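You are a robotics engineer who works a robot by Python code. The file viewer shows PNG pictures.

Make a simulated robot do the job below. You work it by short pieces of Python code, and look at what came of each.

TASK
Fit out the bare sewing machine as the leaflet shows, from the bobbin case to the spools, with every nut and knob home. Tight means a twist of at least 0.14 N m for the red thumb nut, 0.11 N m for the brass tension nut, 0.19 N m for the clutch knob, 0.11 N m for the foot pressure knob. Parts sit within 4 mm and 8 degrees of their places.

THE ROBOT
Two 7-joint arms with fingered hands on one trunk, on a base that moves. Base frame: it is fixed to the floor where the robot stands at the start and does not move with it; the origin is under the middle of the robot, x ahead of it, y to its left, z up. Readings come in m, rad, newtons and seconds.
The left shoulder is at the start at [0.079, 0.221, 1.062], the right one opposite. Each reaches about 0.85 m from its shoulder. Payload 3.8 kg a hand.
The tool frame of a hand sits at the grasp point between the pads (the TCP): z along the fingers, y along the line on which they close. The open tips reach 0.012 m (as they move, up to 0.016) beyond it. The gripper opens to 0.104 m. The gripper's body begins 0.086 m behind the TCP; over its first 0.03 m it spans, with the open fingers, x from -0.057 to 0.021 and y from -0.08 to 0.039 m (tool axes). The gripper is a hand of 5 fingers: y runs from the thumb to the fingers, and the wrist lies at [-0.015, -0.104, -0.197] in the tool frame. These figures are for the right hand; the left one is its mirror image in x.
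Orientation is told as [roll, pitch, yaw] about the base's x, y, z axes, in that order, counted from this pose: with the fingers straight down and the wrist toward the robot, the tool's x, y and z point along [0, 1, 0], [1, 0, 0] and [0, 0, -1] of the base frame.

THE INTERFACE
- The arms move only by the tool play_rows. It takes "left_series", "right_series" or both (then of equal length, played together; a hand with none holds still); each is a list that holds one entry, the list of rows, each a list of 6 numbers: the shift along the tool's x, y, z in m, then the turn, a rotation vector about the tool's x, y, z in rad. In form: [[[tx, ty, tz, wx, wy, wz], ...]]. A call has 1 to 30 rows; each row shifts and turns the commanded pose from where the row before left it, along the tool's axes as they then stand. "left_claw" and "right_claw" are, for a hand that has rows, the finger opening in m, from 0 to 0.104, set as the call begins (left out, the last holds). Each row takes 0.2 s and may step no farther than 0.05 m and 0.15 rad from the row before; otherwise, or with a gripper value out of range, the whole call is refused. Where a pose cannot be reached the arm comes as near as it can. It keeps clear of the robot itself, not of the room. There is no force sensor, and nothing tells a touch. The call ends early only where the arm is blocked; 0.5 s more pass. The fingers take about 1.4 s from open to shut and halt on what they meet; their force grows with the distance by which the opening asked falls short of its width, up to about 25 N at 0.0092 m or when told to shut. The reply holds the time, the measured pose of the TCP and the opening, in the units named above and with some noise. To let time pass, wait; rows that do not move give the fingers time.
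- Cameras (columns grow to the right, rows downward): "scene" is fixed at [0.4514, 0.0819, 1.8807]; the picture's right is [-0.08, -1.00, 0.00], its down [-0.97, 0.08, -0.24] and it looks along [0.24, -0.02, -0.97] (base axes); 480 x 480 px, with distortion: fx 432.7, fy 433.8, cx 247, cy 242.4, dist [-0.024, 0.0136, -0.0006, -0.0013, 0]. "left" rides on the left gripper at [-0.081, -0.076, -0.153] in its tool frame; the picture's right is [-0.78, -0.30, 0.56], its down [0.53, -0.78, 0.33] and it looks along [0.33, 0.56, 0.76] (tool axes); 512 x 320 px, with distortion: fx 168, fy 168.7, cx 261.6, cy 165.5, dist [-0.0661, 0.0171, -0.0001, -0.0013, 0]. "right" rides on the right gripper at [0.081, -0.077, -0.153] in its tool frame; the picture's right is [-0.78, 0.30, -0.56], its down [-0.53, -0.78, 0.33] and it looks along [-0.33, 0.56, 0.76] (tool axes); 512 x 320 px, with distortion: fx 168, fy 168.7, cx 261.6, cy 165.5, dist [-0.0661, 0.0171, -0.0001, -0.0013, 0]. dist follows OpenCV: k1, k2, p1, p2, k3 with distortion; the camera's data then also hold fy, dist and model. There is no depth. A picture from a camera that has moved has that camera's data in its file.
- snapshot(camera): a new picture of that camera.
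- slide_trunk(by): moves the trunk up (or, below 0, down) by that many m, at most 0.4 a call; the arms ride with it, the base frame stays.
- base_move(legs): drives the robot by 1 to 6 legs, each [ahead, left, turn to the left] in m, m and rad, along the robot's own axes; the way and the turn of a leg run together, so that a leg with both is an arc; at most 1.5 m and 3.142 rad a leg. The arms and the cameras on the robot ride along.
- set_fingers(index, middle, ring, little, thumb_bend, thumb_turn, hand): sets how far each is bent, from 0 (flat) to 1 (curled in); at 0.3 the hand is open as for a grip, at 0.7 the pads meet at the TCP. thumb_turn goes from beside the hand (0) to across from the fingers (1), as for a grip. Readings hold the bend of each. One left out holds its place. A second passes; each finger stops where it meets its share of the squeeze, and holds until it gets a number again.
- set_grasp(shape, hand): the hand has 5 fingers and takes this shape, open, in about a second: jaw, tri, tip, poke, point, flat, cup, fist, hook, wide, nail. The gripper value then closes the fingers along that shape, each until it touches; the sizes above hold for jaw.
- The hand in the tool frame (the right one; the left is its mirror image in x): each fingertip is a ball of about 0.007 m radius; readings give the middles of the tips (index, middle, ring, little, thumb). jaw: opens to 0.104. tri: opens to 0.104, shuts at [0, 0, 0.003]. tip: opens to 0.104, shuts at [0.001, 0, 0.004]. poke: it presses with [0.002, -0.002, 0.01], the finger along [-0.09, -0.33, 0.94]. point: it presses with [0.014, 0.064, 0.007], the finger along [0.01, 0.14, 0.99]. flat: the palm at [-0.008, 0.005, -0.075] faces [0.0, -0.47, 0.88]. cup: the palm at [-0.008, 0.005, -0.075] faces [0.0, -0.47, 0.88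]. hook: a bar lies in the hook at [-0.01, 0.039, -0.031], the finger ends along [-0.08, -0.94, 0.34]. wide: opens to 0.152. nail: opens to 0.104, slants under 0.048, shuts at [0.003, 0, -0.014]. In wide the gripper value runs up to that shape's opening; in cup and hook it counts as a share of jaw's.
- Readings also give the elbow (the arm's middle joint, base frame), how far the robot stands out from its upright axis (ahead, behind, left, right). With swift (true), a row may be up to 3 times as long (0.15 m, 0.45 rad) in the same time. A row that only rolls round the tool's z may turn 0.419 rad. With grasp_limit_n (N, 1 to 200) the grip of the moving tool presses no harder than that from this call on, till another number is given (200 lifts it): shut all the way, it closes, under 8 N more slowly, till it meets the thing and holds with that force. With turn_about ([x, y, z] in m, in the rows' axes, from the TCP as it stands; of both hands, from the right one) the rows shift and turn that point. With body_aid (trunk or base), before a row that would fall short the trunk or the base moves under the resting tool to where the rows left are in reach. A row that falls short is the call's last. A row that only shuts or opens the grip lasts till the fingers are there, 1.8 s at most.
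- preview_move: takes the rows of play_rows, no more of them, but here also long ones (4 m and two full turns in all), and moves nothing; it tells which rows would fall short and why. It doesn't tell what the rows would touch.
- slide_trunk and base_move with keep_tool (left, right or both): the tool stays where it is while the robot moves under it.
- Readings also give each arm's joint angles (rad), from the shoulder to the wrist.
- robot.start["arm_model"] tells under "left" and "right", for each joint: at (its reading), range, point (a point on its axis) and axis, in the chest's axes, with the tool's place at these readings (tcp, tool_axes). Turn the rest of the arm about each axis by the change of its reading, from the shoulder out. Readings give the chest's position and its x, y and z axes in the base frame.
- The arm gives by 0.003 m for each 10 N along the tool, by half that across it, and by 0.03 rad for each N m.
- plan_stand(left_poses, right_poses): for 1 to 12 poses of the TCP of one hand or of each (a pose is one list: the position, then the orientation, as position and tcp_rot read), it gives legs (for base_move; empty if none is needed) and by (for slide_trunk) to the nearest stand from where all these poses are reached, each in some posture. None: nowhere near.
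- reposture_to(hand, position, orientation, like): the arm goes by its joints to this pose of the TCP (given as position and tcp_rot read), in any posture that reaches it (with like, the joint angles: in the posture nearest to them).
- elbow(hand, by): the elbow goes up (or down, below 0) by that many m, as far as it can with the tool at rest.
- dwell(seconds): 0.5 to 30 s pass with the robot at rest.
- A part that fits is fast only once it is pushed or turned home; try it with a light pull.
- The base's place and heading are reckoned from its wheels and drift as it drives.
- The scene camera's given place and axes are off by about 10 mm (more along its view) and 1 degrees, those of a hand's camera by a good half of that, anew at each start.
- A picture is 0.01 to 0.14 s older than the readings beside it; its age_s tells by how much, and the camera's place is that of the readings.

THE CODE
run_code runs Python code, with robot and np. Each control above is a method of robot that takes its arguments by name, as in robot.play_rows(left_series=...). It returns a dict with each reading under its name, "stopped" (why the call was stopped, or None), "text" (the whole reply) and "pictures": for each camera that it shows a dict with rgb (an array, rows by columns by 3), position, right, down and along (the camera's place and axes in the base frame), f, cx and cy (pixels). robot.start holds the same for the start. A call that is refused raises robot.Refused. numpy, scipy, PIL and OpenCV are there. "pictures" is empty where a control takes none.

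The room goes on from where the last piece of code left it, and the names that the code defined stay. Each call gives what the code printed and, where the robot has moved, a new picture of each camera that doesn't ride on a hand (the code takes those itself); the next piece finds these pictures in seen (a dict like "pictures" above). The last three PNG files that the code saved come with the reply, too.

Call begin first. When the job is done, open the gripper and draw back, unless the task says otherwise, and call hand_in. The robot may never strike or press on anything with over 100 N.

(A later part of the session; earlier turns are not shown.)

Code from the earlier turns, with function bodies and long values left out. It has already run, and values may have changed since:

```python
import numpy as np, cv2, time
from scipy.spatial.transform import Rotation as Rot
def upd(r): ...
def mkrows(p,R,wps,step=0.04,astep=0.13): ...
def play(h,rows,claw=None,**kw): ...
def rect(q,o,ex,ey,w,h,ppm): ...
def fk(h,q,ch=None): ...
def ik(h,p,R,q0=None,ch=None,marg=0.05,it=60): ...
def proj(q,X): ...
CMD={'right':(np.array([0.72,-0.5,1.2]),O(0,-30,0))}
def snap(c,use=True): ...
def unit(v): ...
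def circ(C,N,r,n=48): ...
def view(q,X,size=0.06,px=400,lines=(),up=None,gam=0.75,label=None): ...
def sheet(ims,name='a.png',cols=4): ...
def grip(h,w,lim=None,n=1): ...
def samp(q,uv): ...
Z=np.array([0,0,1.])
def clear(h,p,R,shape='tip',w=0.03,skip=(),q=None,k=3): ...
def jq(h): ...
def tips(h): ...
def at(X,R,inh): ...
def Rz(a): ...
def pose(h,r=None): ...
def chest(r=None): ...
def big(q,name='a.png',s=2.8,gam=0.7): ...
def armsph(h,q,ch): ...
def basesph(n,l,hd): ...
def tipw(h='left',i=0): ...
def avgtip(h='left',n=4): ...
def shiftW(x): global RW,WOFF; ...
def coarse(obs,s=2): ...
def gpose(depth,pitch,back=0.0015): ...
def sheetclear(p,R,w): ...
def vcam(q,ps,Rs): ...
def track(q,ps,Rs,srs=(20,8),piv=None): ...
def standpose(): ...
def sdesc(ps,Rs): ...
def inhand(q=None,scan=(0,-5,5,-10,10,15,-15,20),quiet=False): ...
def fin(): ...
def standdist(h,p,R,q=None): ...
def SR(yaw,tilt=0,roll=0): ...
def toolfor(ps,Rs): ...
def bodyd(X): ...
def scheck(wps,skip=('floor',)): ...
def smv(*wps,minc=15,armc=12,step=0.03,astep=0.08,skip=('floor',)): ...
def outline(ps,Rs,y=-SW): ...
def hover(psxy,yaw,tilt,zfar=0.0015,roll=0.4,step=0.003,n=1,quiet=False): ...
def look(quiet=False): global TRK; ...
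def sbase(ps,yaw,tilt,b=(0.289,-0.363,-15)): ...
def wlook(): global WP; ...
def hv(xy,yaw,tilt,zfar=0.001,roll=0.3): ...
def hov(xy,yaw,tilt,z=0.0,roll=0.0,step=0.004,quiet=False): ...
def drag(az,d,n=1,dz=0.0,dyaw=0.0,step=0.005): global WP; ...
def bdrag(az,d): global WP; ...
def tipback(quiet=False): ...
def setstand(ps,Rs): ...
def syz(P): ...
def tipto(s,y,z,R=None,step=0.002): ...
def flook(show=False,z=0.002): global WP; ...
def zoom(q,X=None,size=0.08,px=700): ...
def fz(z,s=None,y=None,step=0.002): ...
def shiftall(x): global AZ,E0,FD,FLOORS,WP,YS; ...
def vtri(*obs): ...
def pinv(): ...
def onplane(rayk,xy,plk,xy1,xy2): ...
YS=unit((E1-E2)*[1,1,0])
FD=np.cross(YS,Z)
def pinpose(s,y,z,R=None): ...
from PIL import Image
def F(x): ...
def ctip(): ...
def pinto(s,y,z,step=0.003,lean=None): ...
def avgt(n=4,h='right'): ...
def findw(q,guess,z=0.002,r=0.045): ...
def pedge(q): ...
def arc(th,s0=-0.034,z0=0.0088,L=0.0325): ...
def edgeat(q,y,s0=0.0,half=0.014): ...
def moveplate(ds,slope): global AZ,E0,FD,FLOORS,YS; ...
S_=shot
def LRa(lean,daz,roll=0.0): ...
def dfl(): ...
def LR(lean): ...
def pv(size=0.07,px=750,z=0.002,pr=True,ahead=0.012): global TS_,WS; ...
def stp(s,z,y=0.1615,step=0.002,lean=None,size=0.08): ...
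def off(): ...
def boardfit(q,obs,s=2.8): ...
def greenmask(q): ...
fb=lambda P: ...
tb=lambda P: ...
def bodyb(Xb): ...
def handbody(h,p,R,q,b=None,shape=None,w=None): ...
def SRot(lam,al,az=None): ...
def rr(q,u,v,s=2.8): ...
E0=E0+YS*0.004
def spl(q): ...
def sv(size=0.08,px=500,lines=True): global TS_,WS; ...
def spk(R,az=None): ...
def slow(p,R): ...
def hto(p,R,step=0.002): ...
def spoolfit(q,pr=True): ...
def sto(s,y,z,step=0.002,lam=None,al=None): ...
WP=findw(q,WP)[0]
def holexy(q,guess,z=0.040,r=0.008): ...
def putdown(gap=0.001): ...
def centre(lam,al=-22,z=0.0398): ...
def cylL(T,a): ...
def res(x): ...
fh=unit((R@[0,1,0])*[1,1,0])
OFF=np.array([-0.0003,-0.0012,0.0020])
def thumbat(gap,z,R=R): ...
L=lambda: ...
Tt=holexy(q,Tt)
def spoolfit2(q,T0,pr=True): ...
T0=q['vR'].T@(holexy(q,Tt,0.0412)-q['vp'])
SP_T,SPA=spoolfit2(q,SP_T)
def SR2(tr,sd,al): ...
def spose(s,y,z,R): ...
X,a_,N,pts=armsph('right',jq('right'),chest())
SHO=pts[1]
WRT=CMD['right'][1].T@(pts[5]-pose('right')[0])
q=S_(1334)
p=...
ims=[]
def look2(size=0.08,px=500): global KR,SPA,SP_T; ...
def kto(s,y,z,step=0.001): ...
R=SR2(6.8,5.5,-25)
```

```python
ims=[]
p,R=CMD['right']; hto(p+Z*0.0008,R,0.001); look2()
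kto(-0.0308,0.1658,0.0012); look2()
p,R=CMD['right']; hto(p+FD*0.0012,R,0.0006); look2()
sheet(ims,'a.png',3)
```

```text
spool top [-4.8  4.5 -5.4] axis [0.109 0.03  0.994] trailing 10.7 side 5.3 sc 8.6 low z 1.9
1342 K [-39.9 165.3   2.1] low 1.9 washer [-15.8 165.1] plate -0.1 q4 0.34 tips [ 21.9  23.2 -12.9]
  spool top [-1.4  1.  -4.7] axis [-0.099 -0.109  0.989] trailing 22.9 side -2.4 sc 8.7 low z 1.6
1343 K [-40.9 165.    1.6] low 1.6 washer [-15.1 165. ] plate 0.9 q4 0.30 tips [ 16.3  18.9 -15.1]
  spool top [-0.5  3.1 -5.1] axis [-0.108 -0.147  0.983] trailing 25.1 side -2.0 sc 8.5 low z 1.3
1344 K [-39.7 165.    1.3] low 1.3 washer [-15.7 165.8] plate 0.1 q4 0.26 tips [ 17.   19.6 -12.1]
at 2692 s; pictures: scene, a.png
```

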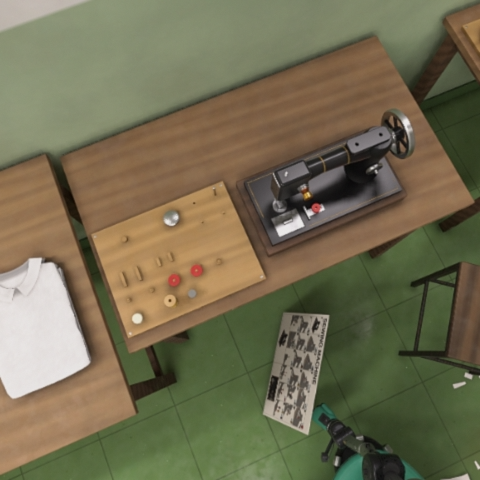

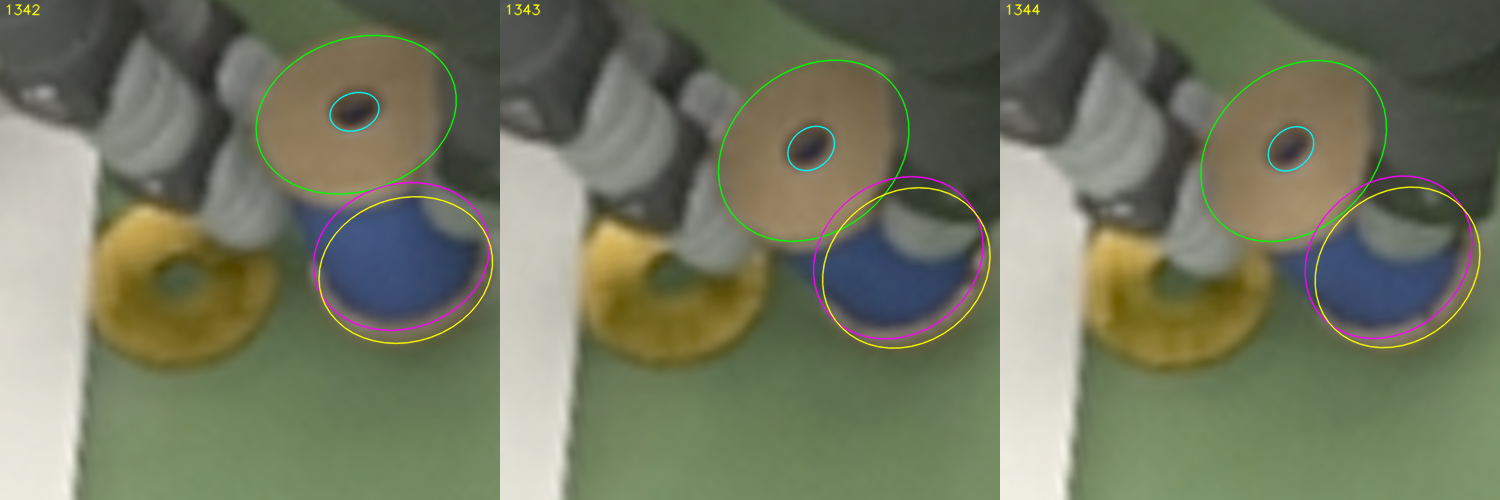

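```python
ims=[]
p,R=CMD['right']; hto(p-FD*0.006,R,0.0015); look2()
p,R=CMD['right']; hto(p-FD*0.006,R,0.0015); look2()
sheet(ims,'a.png',3)
```

```text
spool top [-1.1  3.3 -5.2] axis [-0.04  -0.119  0.992] trailing 22.0 side 0.9 sc 8.7 low z 0.7
1345 K [-42.1 167.5   0.7] low 0.7 washer [-15.9 166.9] plate -0.1 q4 0.31 tips [ 17.   21.1 -12.1]
  spool top [-1.4  3.4 -5.2] axis [-0.04  -0.099  0.994] trailing 20.9 side 0.4 sc 8.6 low z 1.2
1346 K [-48.1 166.6   1.2] low 1.2 washer [-15.  165.7] plate 0.1 q4 0.34 tips [ 17.   21.1 -12.1]
at 2694 s; pictures: scene, a.png
```

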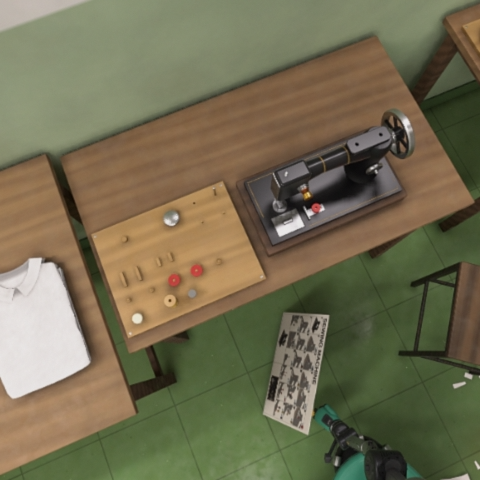

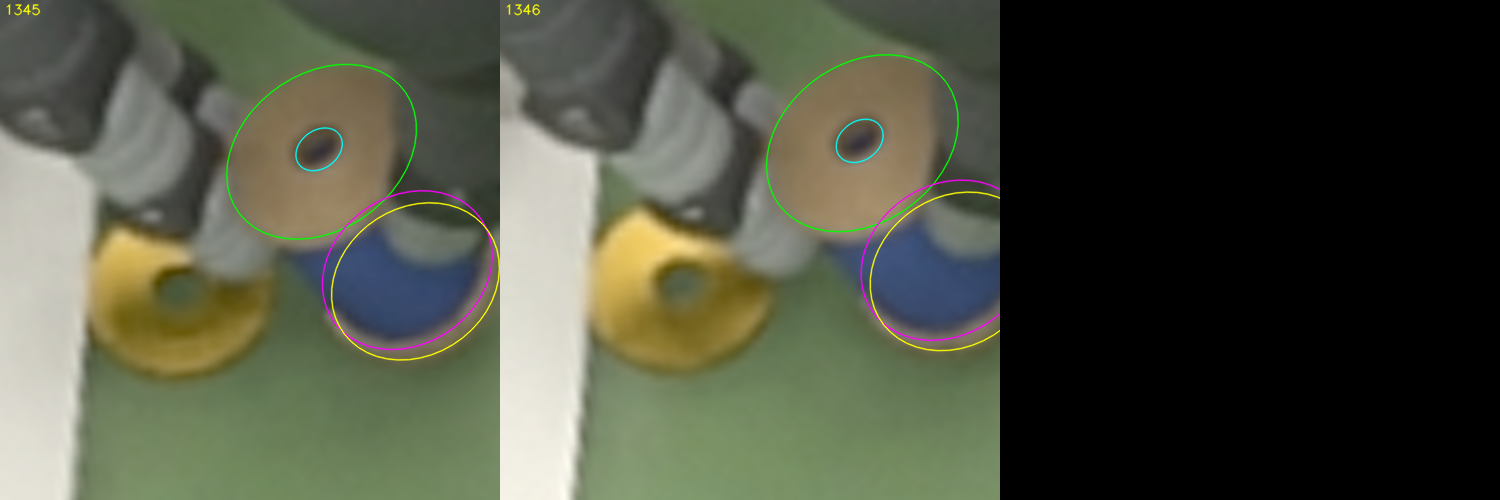

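```python
ims=[]
p,R=CMD['right']; hto(p+Z*0.005,R,0.002); look2()
kto(-0.0325,0.1656,0.0055,0.003); look2()
kto(-0.0318,0.1656,0.0008,0.001); look2()
sheet(ims,'a.png',3)
```

```text
spool top [-1.2  3.4 -5.2] axis [-0.04  -0.119  0.992] trailing 22.0 side 0.9 sc 8.6 low z 5.3
1347 K [-48.5 166.2   5.3] low 5.3 washer [-15.4 165.4] plate -0.1 q4 0.48 tips [ 17.   21.1 -12.1]
  spool top [-1.2  3.3 -5.2] axis [-0.04  -0.119  0.992] trailing 22.1 side 1.0 sc 8.7 low z 6.3
1348 K [-33.3 166.1   6.3] low 6.3 washer [-15.3 166.1] plate -0.1 q4 0.44 tips [ 17.   21.1 -12.1]
  spool top [-1.3  3.4 -5.2] axis [-0.04  -0.119  0.992] trailing 22.0 side 1.0 sc 8.7 low z 1.0
1349 K [-33. 165.   1.] low 1.0 washer [-15.8 165.1] plate -0.6 q4 0.25 tips [ 17.   21.1 -12.1]
at 2698 s; pictures: scene, a.png
```

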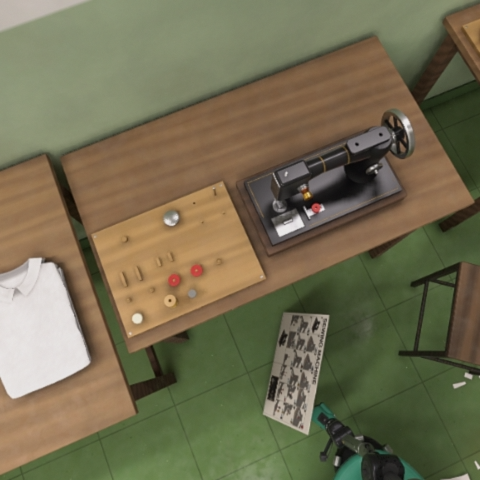

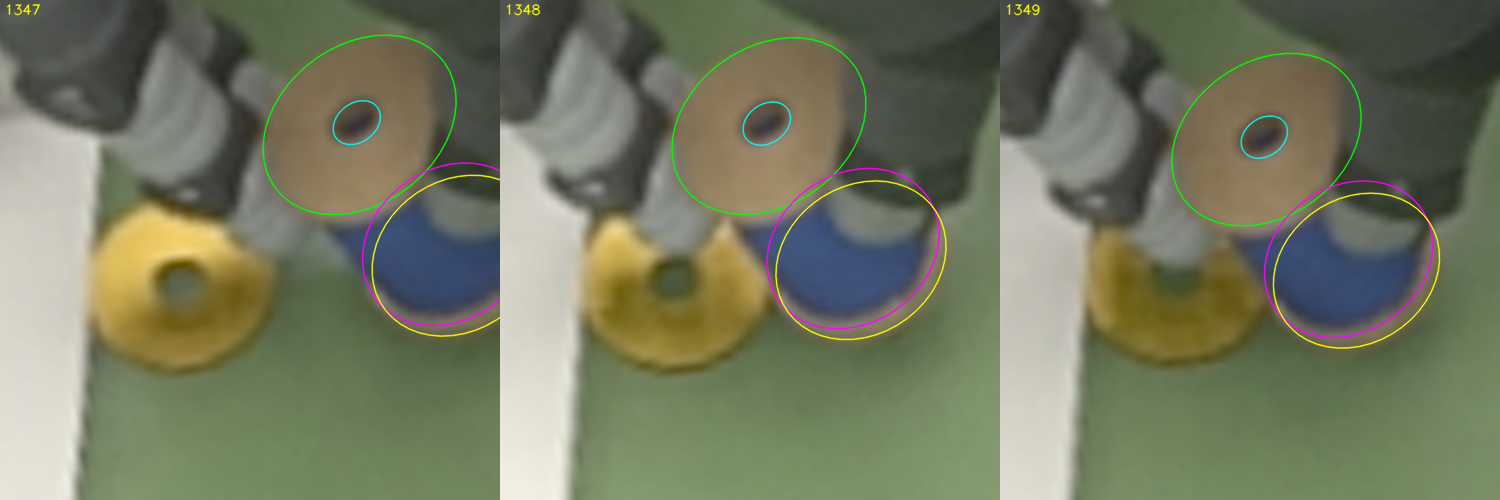

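```python
ims=[]
p,R=CMD['right']; hto(p+FD*0.001-Z*0.0003,R,0.001); look2()
grip('right',0.062,200); upd(robot.dwell(seconds=0.7))
q=snap('right',False); Tt=holexy(q,E0+FD*(-0.045)+YS*0.165); print(syz(Tt)*1e3); f=findw(q,WP); print(syz(f[0])*1e3,pedge(q)*1e3)
ims.append(view(q,E0+FD*(-0.035)+YS*0.165+Z*0.012,0.08,500,L()+[circ(f[0],Z,0.015)],up=-YS,gam=0.7))
ql=snap('left',False); ims.append(view(ql,Tt-Z*0.01,0.15,500,gam=0.7))
sheet(ims,'a.png',3)
```

```text
spool top [-0.9  3.5 -5.2] axis [-0.089 -0.148  0.985] trailing 24.8 side -1.0 sc 8.6 low z 1.0
1350 K [-32.3 164.8   1. ] low 1.0 washer [-15.3 166.1] plate -0.1 q4 0.24 tips [ 17.   21.1 -12.1]
[-45.3201 166.0458  40.    ]
[-15.5117 164.7304   2.    ] [ 1.125 -1.     0.   ]
at 2701 s; pictures: scene, a.png
```

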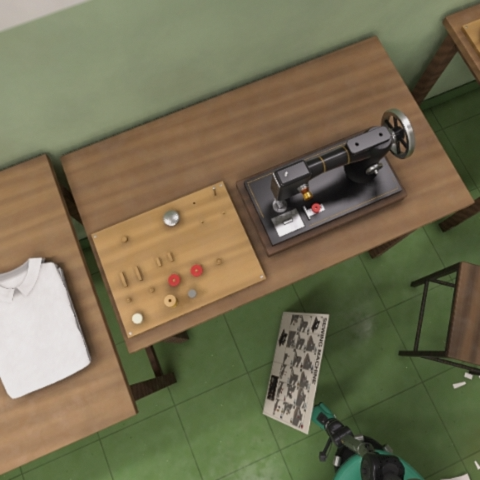

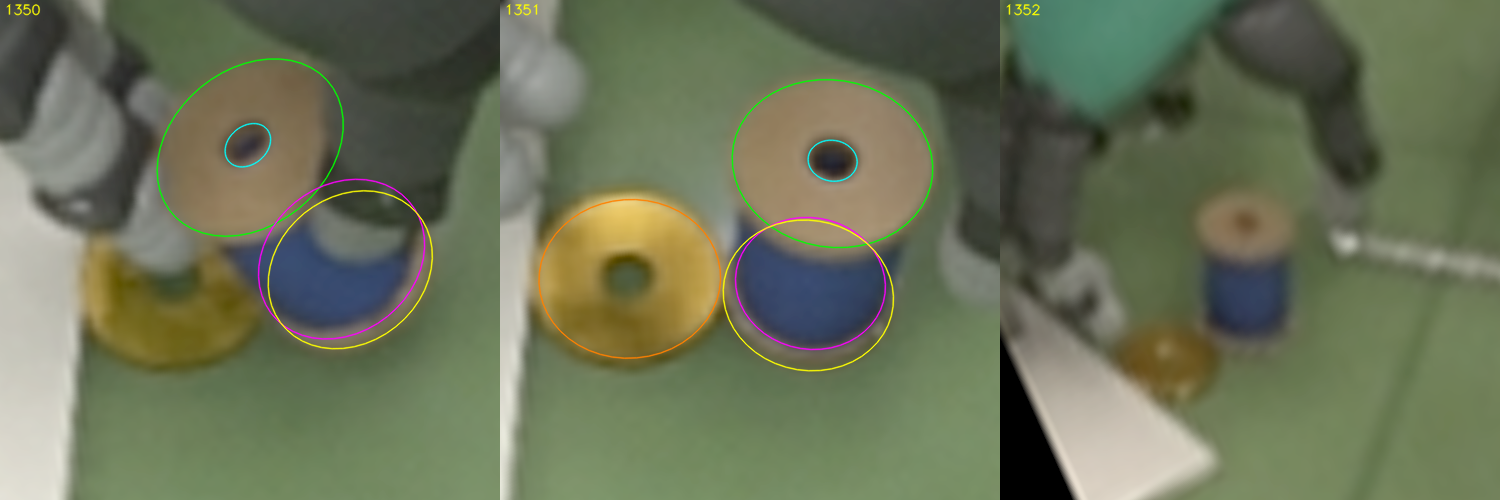

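```python
ims=[]
grip('right',0.042,200)
R=SRot(14.5,-22); gc=R@[0,-0.0022,0.0035]; pt=np.r_[(Tt-gc)[:2],0.0384]
hto(pt-OFF+Z*0.002,R,0.002); q=snap('right',False); print((q['vp']-pt)*1e3)
Tt2=holexy(q,Tt); pt[:2]=(Tt2-gc)[:2]
hto(CMD['right'][0]+(pt-q['vp'])*[1,1,0.8],R,0.001); q=snap('right',False); Tt=holexy(q,Tt); pt[:2]=(Tt-gc)[:2]; print((q['vp']-pt)*1e3,jq('right'),syz(Tt)*1e3,np.linalg.norm(q['vp']+q['vR']@WRT-SHO))
SP_T=q['vR'].T@(Tt-q['vp']); SPA=q['vR'].T@-Z; print(SP_T,SPA); look2()
sheet(ims,'a.png',3)
```

```text
[ 2.1179 -0.1257  3.8146]
[-0.4753  0.4754  1.1279] [ 0.695  0.258 -1.796  0.321 -0.654 -0.382  2.663] [-47.7019 163.4115  40.    ] 0.6208341383787972
[-0.001  -0.0028  0.0003] [0.0975 0.2303 0.9682]
  spool top [-1.  -2.8  0.3] axis [0.077 0.242 0.967] trailing -0.2 side -1.3 sc 8.5 low z -0.3
1355 K [-34.6 162.5   0.1] low -0.3 washer [-16.2 164.8] plate 0.6 q4 0.32 tips [ 28.2  28.4 -28.6]
at 2706 s; pictures: scene, a.png
```

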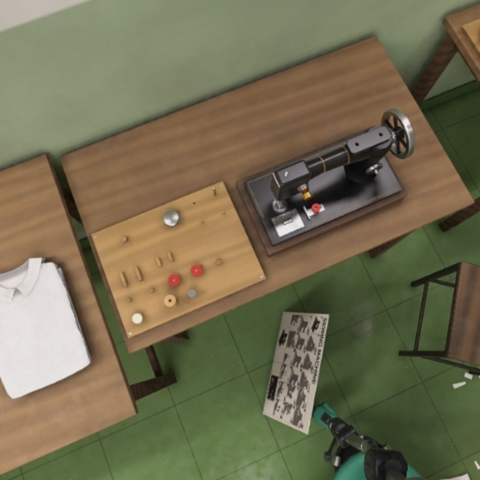

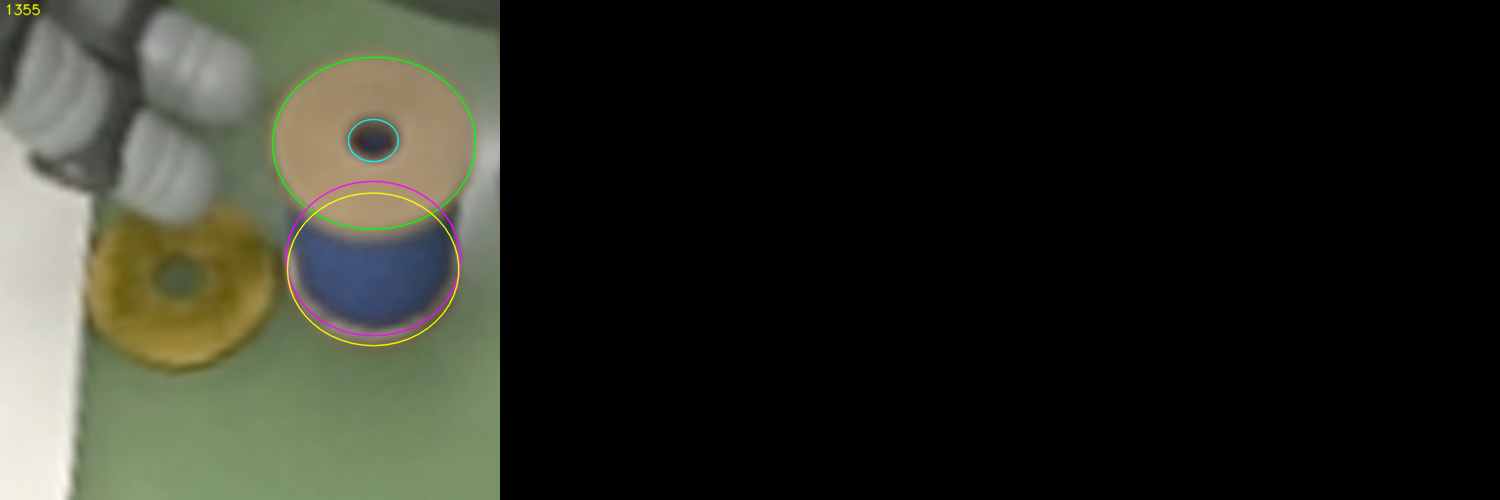

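```python
ims=[]
p,R=CMD['right']; hto(p-Z*0.001+fh*0.0003,R,0.001); look2()
grip('right',0.0,9); fin(); look2()
sheet(ims,'a.png',3)
```

```text
spool top [-1.3 -2.3  0.2] axis [0.078 0.233 0.969] trailing 0.3 side -1.1 sc 8.7 low z -0.8
1356 K [-34.9 162.3  -0.6] low -0.8 washer [-15.9 164.4] plate 0.6 q4 0.23 tips [ 28.2  28.4 -28.6]
  w 0.0224 tips y [ 18.3  19.2  -7.3  -8.1 -17.6] z [  4.6   4.7 -60.3 -66.2   3.4]
  spool top [-1.8  1.4 -0.6] axis [0.059 0.129 0.99 ] trailing 6.3 side 0.3 sc 8.5 low z -1.6
1357 K [-34.3 162.2  -1.6] low -1.6 washer [-14.3 165.6] plate 1.9 q4 0.23 tips [ 18.3  19.2 -17.6]
at 2708 s; pictures: scene, a.png
```

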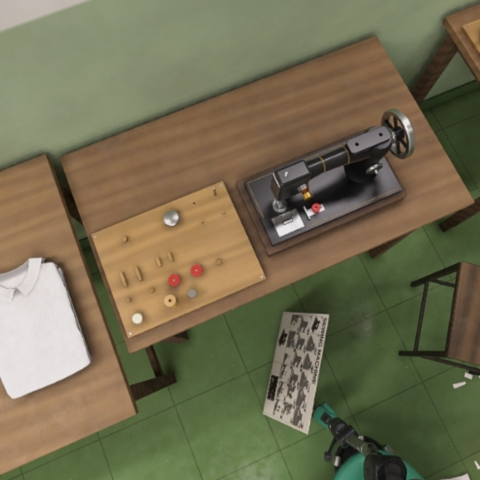

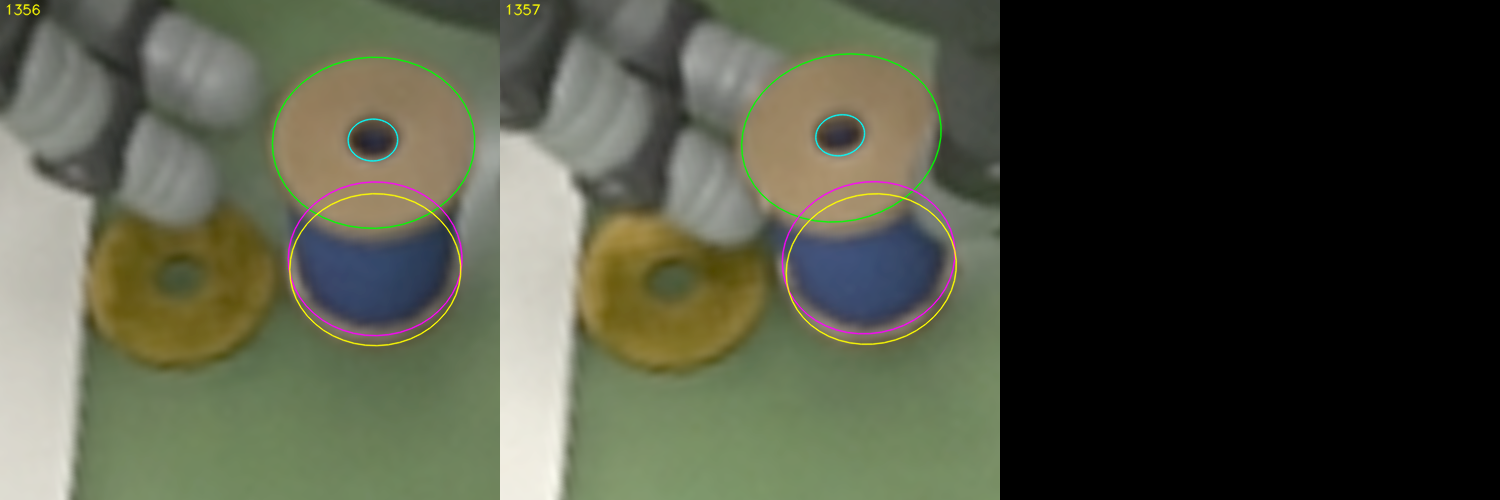

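```python
ims=[]
p,R=CMD['right']; hto(p+Z*0.0013,R,0.0007); look2()
p,R=CMD['right']; hto(p+FD*0.0025+YS*0.002+Z*0.0002,R,0.0007); look2()
sheet(ims,'a.png',3)
```

```text
spool top [-1.8  1.2 -0.5] axis [0.069 0.109 0.992] trailing 7.2 side 1.1 sc 8.6 low z -1.5
1358 K [-35.6 162.3  -1.5] low -1.5 washer [-14.3 165.6] plate 1.9 q4 0.30 tips [ 16.9  19.2 -17.6]
  spool top [-1.7  1.2 -0.5] axis [0.079 0.119 0.99 ] trailing 6.4 side 1.5 sc 8.7 low z -3.3
1359 K [-33.1 164.5  -3.3] low -3.3 washer [-15.2 166.8] plate 1.1 q4 0.30 tips [ 16.9  19.2 -17.6]
at 2710 s; pictures: scene, a.png
```

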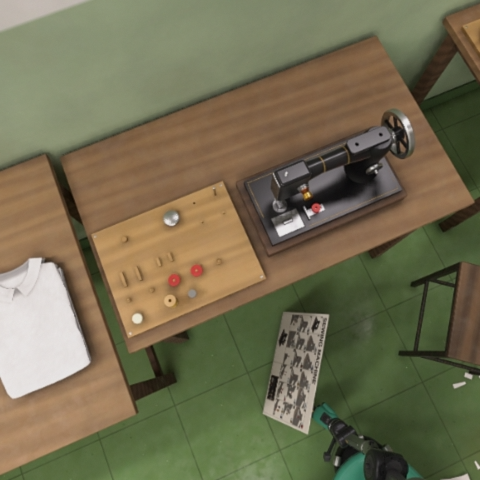

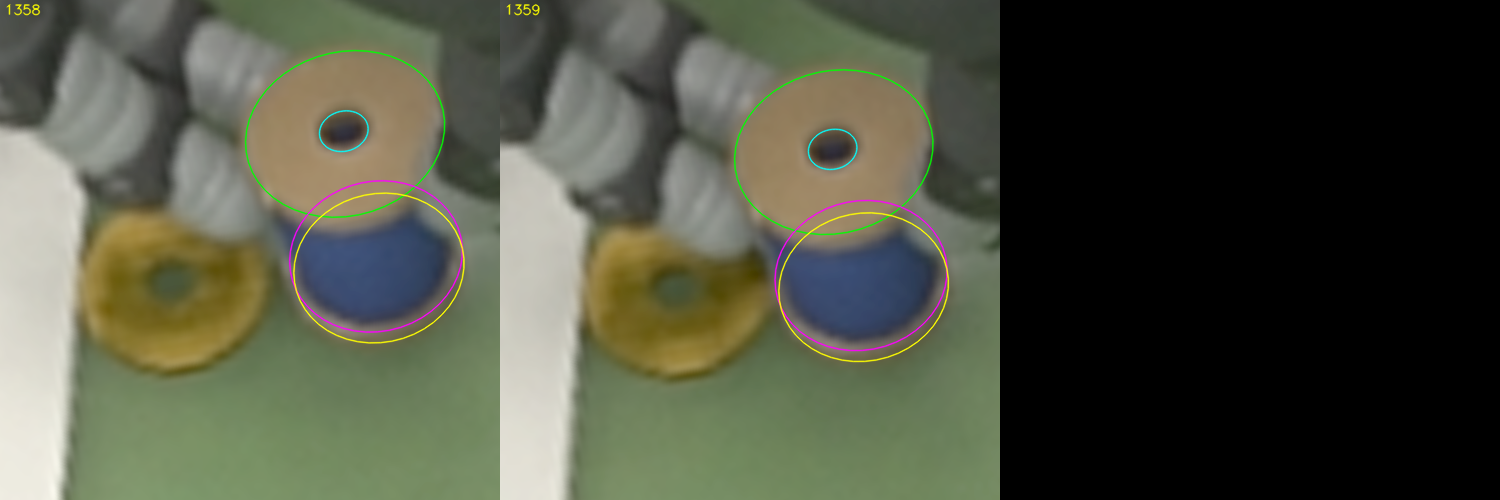

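```python
ims=[]
def zfk(): 
    pp,RR=fk('right',jq('right'))[:2]; return (syz(pp)*1e3).round(1)
print(zfk())
p,R=CMD['right']; hto(p+FD*0.002+YS*0.001-Z*0.0002,R,0.0007); look2(); print(zfk())
p,R=CMD['right']; hto(p+FD*0.0015,R,0.0007); look2(); print(zfk())
sheet(ims,'a.png',3)
```

```text
[-42.8 164.6  39.7]
  spool top [-1.8  1.2 -0.5] axis [0.069 0.109 0.992] trailing 7.2 side 1.2 sc 8.6 low z -1.0
1360 K [-31.5 163.9  -0.9] low -1.0 washer [-14.7 165.3] plate 1.6 q4 0.31 tips [ 16.9  19.2 -17.6]
[-39.7 164.6  40.1]
  spool top [-1.7  1.2 -0.5] axis [0.05  0.099 0.994] trailing 8.1 side 0.4 sc 8.6 low z -1.6
1361 K [-30.8 164.   -1.6] low -1.6 washer [-14.3 165.6] plate 0.9 q4 0.31 tips [ 16.9  19.2 -17.6]
[-38.4 166.4  40.1]
at 2712 s; pictures: scene, a.png
```

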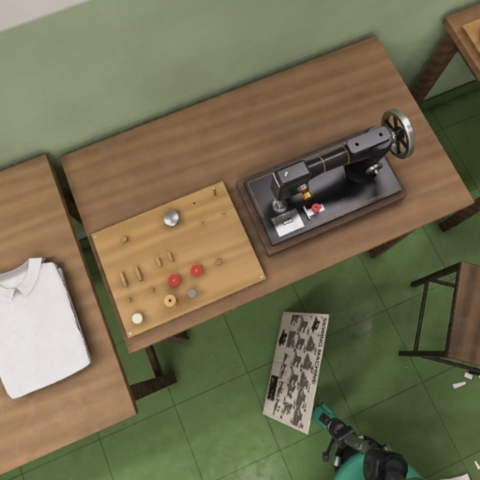

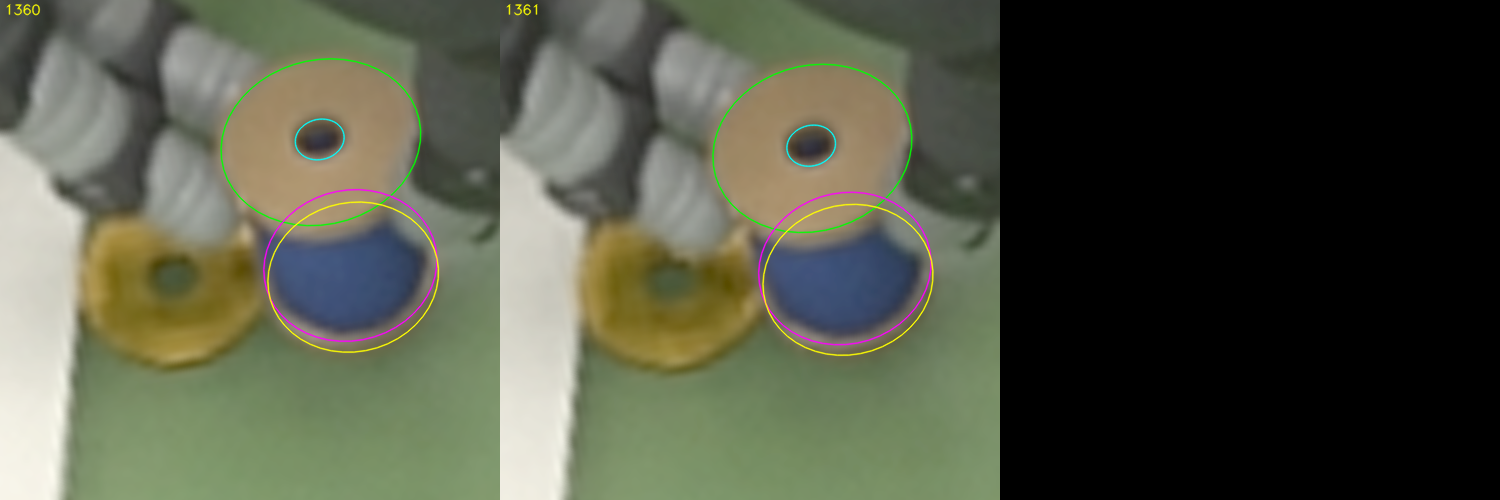

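```python
ims=[]
PA,RA=CMD['right']
def arc(th,extra): t=np.radians(th); return PA+FD*(0.0305*(1-np.cos(t))+extra)+Z*0.0305*np.sin(t)
def runway(pts,R):
    rows=mkrows(*CMD['right'],[(p,R) for p in pts],0.02,0.1); r=play('right',rows); CMD['right']=(pts[-1],R); return r
runway([arc(0,0.0005),arc(0.5,0.001),arc(2,0.0013),arc(4,0.0015),arc(7,0.0016),arc(11,0.0017),arc(16,0.0018),arc(22,0.0019)],RA)
look2(); print(zfk())
ql=snap('left',False); ims.append(view(ql,E0+FD*(-0.025)+YS*0.165+Z*0.012,0.12,500,gam=0.7))
sheet(ims,'a.png',3)
```

```text
spool top [-1.7  0.9 -0.5] axis [0.02  0.099 0.995] trailing 8.8 side -1.3 sc 8.6 low z 9.3
1362 K [-27.6 162.7   9.4] low 9.3 washer [-11.8 163.1] plate 2.1 q4 0.57 tips [ 16.9  17.5 -17.6]
[-35.  166.   50.6]
at 2714 s; pictures: scene, a.png
```

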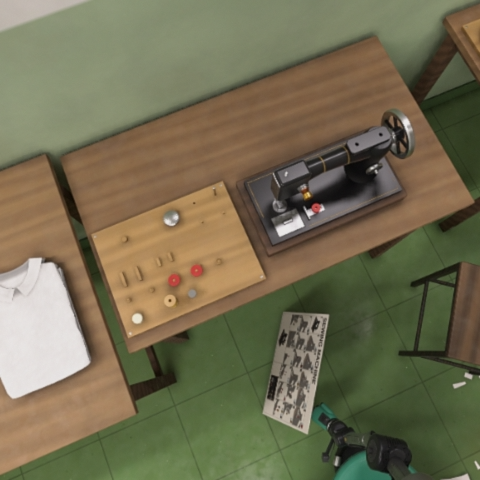

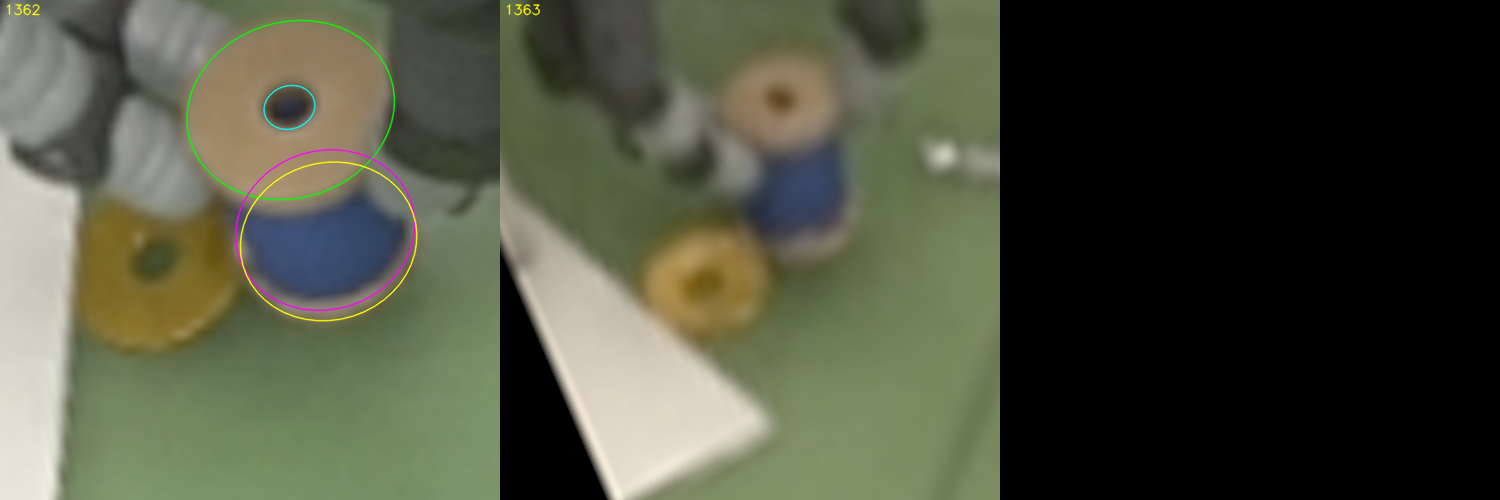

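```python
ims=[]
def arc2(th):
    t=np.radians(th); f=np.interp(th,[22,45,65,90,120],[1.9,1.7,1.2,0.6,0.6])*1e-3; d=np.interp(th,[22,45,65,90,120],[0,1.1,2.0,2.6,2.6])*1e-3
    return PA+FD*(0.0305*(1-np.cos(t))+f)+Z*(0.0305*np.sin(t)-d)
runway([arc2(t_) for t_ in (25,29,34,39,44,49,53,55)],RA)
look2(); print(zfk())
ql=snap('left',False); ims.append(view(ql,E0+FD*(-0.02)+YS*0.165+Z*0.02,0.12,500,gam=0.7))
print([clear('right',arc2(t_),RA,'tri',0.024,skip=('floor','plate'),k=1) for t_ in (55,75,95,110)])
sheet(ims,'a.png',3)
```

```text
spool top [-1.9  0.8 -0.5] axis [0.02  0.099 0.995] trailing 8.8 side -1.3 sc 8.5 low z 21.2
1364 K [-17.2 162.2  21.2] low 21.2 washer [ -1.5 160.1] plate 4.6 q4 0.72 tips [ 16.   17.5 -17.6]
[-24.8 165.1  62.9]
[[(13.7, 'gus1', 'mid')], [(9.8, 'gus1', 'ring')], [(2.9, 'gus1', 'ring')], [(-3.8, 'gus1', 'little')]]
at 2716 s; pictures: scene, a.png
```

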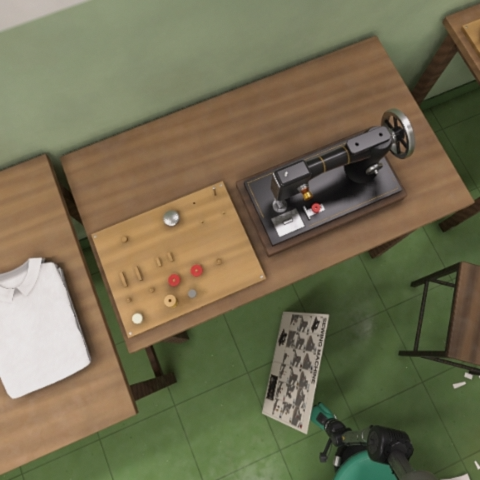

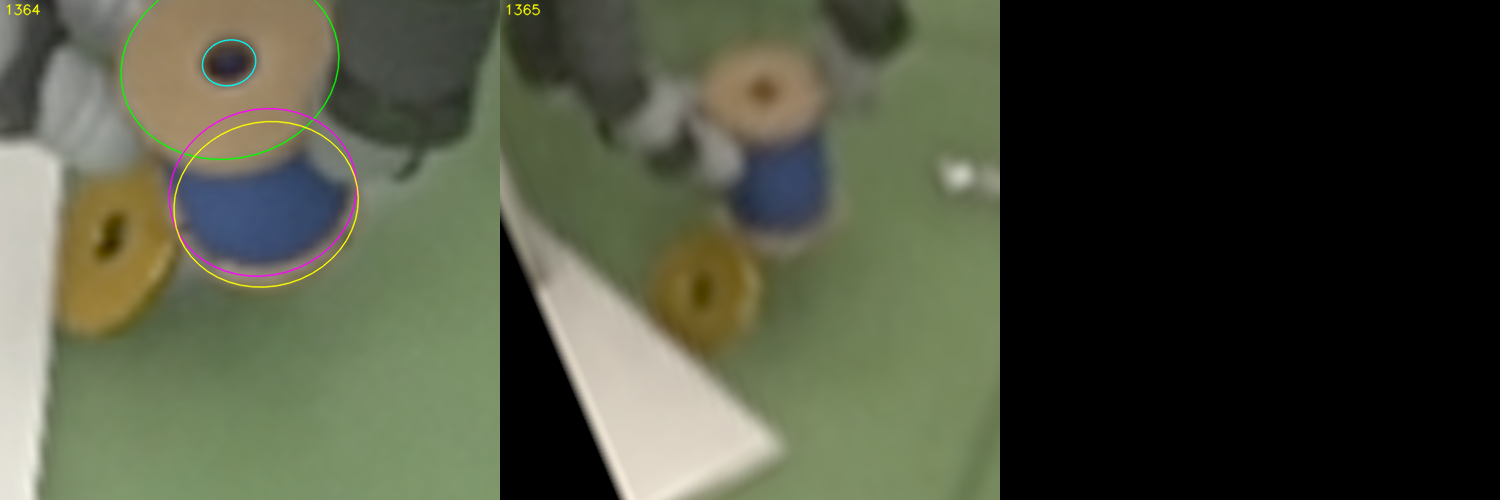

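```python
KT=spk(RA); print(KT)
def arcpose(th,dl,da,ds):
    R=Rot.from_rotvec(FD*np.radians(ds)).as_matrix()@Rot.from_rotvec(YS*np.radians(dl)).as_matrix()@Rz(np.radians(da))@RA
    return at(arc2(th)+RA@KT,R,KT),R
for dl,da,ds in [(0,0,0),(-5,0,0),(0,-8,0),(0,0,-4),(-5,-6,0),(-4,-6,-3),(-4,0,-3)]:
    print(dl,da,ds,[(clear('right',*arcpose(t_,dl,da,ds),'tri',0.024,skip=('floor','plate'),k=1)[0],handbody('right',*arcpose(t_,dl,da,ds),jq('right'))[0]) for t_ in (75,95,110)])
q=S_(1364); Image.fromarray(big(q,None)).save('a.png')
```

```text
[0.0037 0.0168 0.038 ]
0 0 0 [((9.8, 'gus1', 'ring'), 37), ((2.9, 'gus1', 'ring'), 40), ((-3.8, 'gus1', 'little'), 40)]
-5 0 0 [((13.4, 'gus1', 'mid'), 24), ((7.5, 'gus1', 'ring'), 30), ((2.4, 'gus1', 'ring'), 35)]
0 -8 0 [((8.5, 'gus1', 'mid'), 34), ((4.3, 'gus1', 'ring'), 40), ((-0.7, 'gus1', 'ring'), 40)]
0 0 -4 [((13.6, 'gus1', 'ring'), 23), ((4.8, 'gus1', 'little'), 31), ((-3.1, 'gus1', 'little'), 38)]
-5 -6 0 [((10.4, 'gus1', 'mid'), 21), ((9.3, 'gus1', 'ring'), 28), ((2.8, 'gus1', 'ring'), 32)]
-4 -6 -3 [((13.6, 'gus1', 'mid'), 14), ((10.8, 'gus1', 'ring'), 20), ((5.5, 'gus1', 'ring'), 25)]
-4 0 -3 [((16.7, 'gus1', 'mid'), 16), ((9.7, 'gus1', 'ring'), 22), ((2.4, 'gus1', 'little'), 27)]
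at 2716 s; pictures: a.png
```

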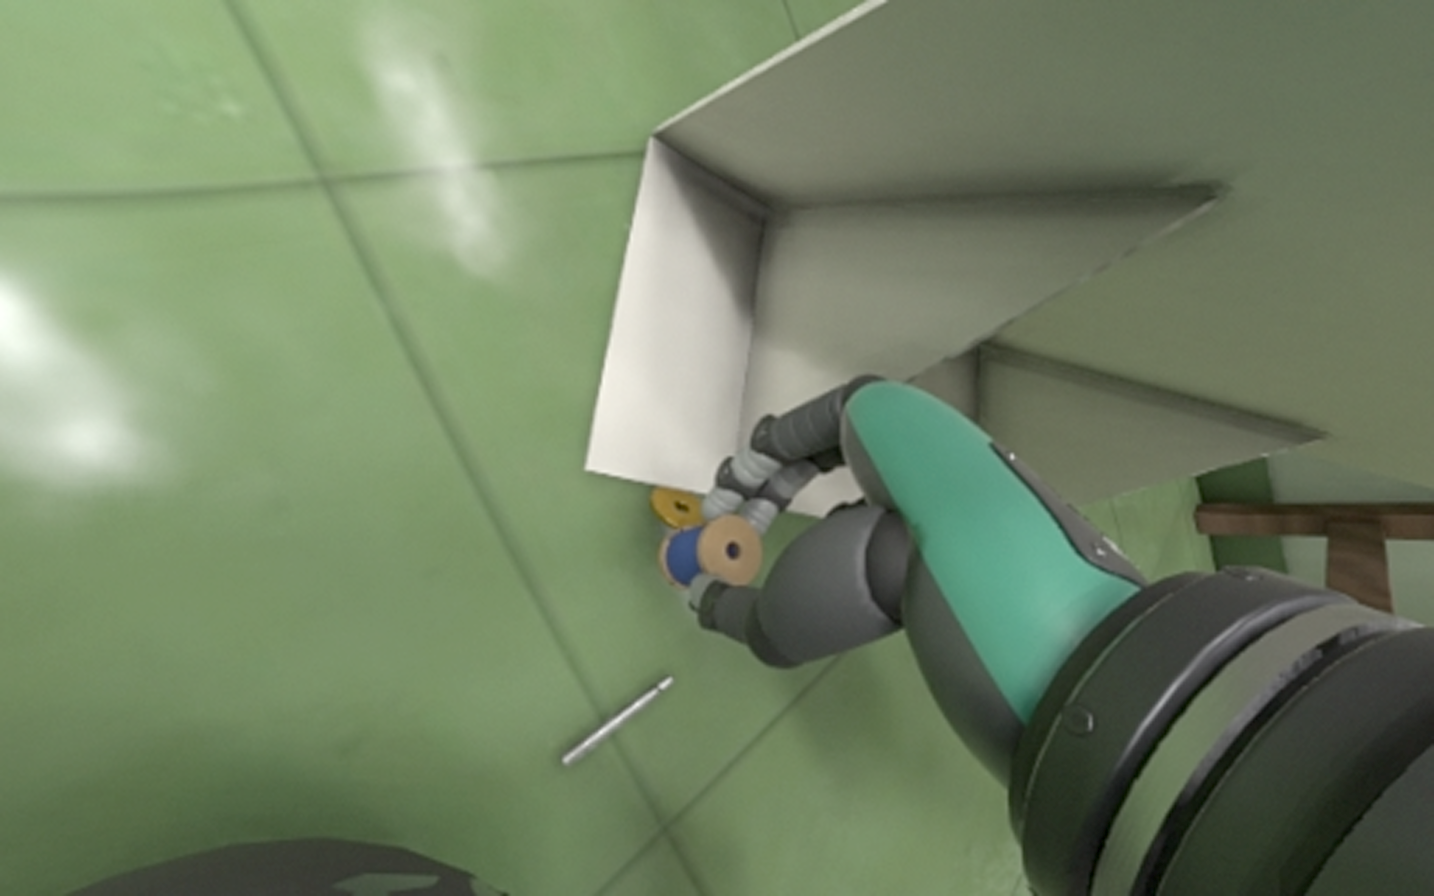

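```python
ims=[]
W=[arcpose(t_,np.interp(t_,[55,90],[0,-5]),0,0) for t_ in (58,62,67,72,77,82,87,92,97,102,106,109)]
r=play('right',mkrows(*CMD['right'],W,0.02,0.1)); CMD['right']=W[-1]; print(r['stopped'])
upd(robot.dwell(seconds=0.5))
q=snap('right',False); ims.append(view(q,E0+FD*(0.005)+YS*0.165+Z*0.012,0.12,500,up=-YS,gam=0.7)); print(zfk(),pedge(q)*1e3)
ql=snap('left',False); ims.append(view(ql,E0+FD*(0.0)+YS*0.165+Z*0.02,0.14,500,gam=0.7))
sheet(ims,'a.png',2)
```

```text
None
[ -0.4 166.   65.6] [ 5.625 -1.     0.   ]
at 2719 s; pictures: scene, a.png
```

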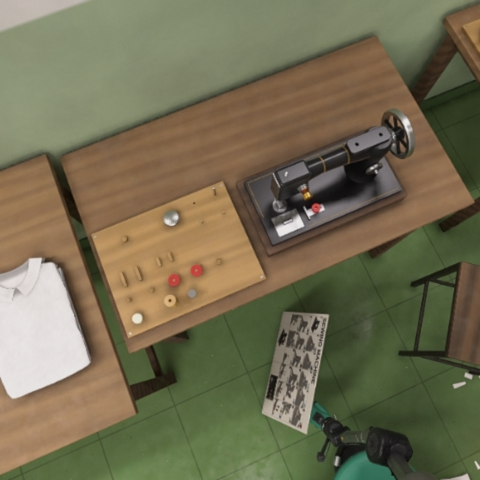

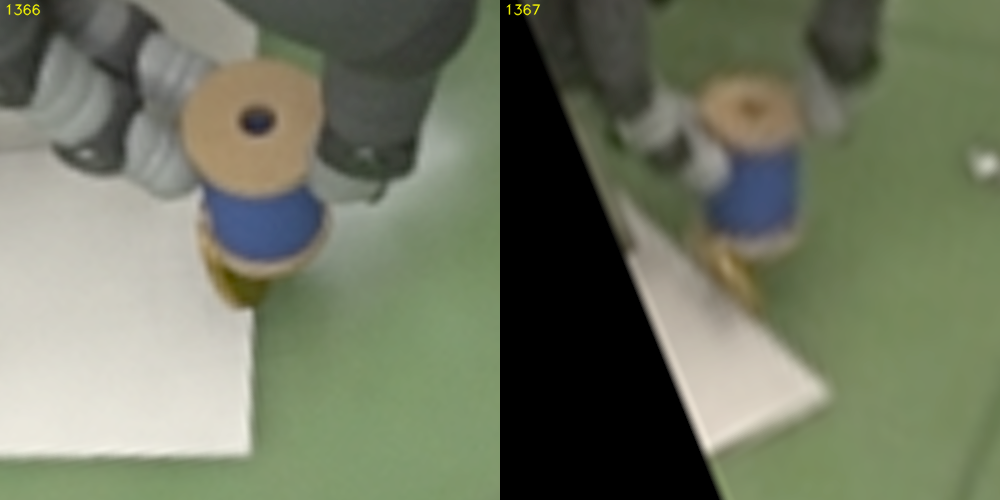

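```python
ims=[]
p,R=CMD['right']; runway([p+FD*0.0015-Z*0.0003,p+FD*0.003-Z*0.0003,p+FD*0.0035+Z*0.002,p+FD*0.0035+Z*0.006,p+Z*0.012-FD*0.005,p+Z*0.015-FD*0.02],R)
upd(robot.dwell(seconds=0.5))
q=snap('right',False); ims.append(view(q,E0+FD*(0.005)+YS*0.165+Z*0.012,0.12,500,up=-YS,gam=0.7)); print(zfk(),pedge(q)*1e3)
ql=snap('left',False); ims.append(view(ql,E0+FD*(0.0)+YS*0.165+Z*0.02,0.14,500,gam=0.7))
sheet(ims,'a.png',2); big(q,'b.png');
```

```text
[-20.6 165.4  80. ] [ 5.875 -1.     0.   ]
at 2721 s; pictures: scene, a.png, b.png
```

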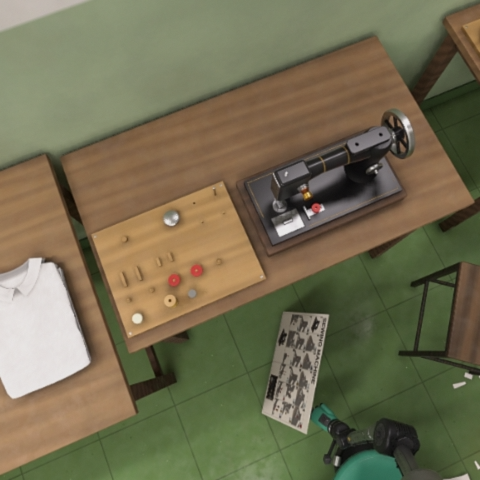

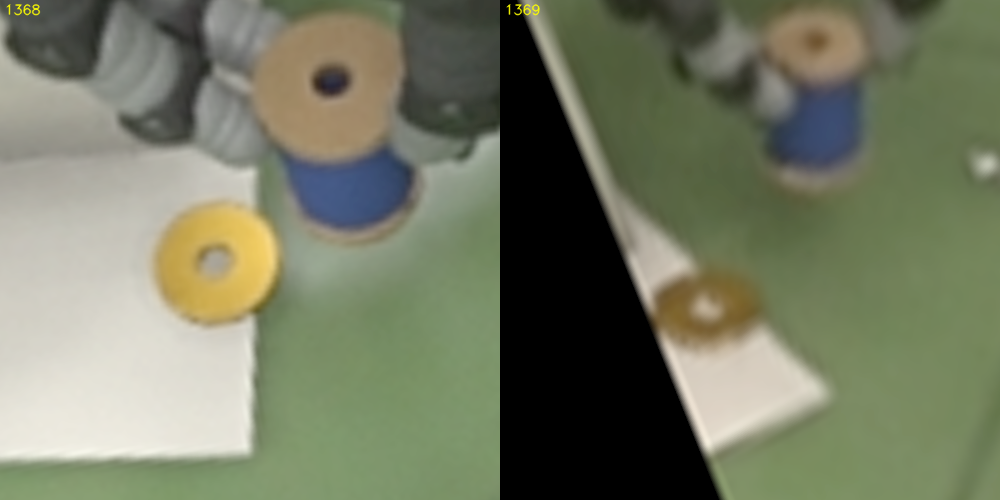

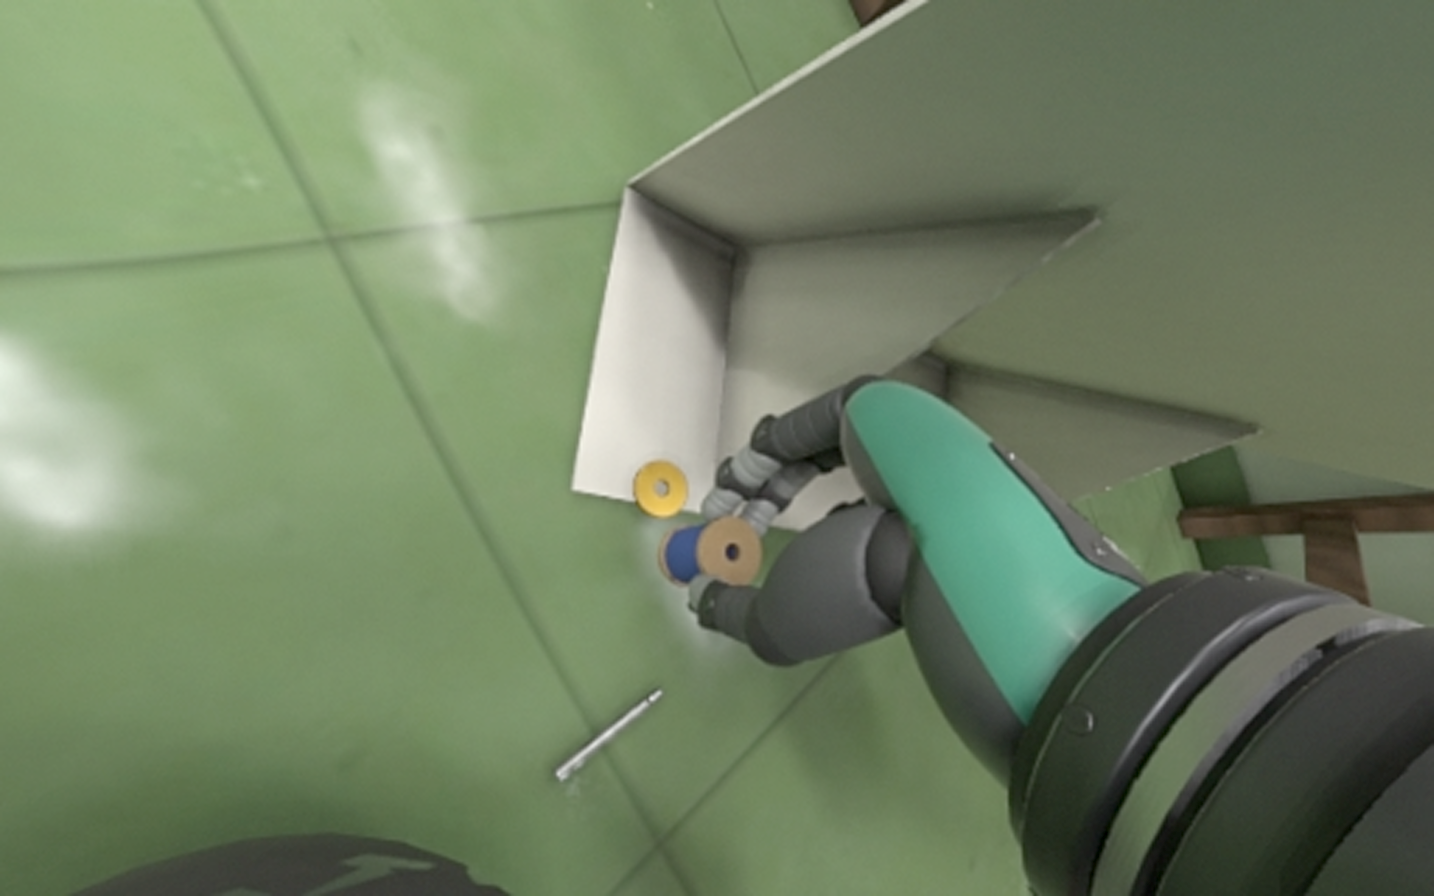

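```python
moveplate(0.0057,0.0)
q=S_(1368)
def ftop(q,s0,y0,w=0.2,h=0.16,z=0.0025,ppm=5000,marks=()):
    "floor view: right = -y, up = +s"
    o=E0+FD*(s0+h/2)+YS*(y0+w/2)+Z*z; im=rect(q,o,-YS,-FD,w,h,ppm); im=np.ascontiguousarray((255*(im/255.)**0.7).astype(np.uint8))
    for s in np.arange(np.ceil((s0-h/2)/0.02)*0.02,s0+h/2,0.02):
        v=int((s0+h/2-s)*ppm); cv2.line(im,(0,v),(12,v),(255,255,0),1); cv2.putText(im,'%d'%round(s*1e3),(14,v+4),cv2.FONT_HERSHEY_SIMPLEX,0.4,(255,255,0),1)
    for y in np.arange(np.ceil((y0-w/2)/0.02)*0.02,y0+w/2,0.02):
        u=int((y0+w/2-y)*ppm); cv2.line(im,(u,0),(u,12),(255,255,0),1); cv2.putText(im,'%d'%round(y*1e3),(u-10,24),cv2.FONT_HERSHEY_SIMPLEX,0.4,(255,255,0),1)
    for m in marks: cv2.drawMarker(im,(int((y0+w/2-m[1])*ppm),int((s0+h/2-m[0])*ppm)),(255,0,255),cv2.MARKER_CROSS,9,1)
    return im
Image.fromarray(ftop(q,-0.05,0.17,0.16,0.2,ppm=4500)).save('a.png')
```

```text
at 2721 s; pictures: a.png
```

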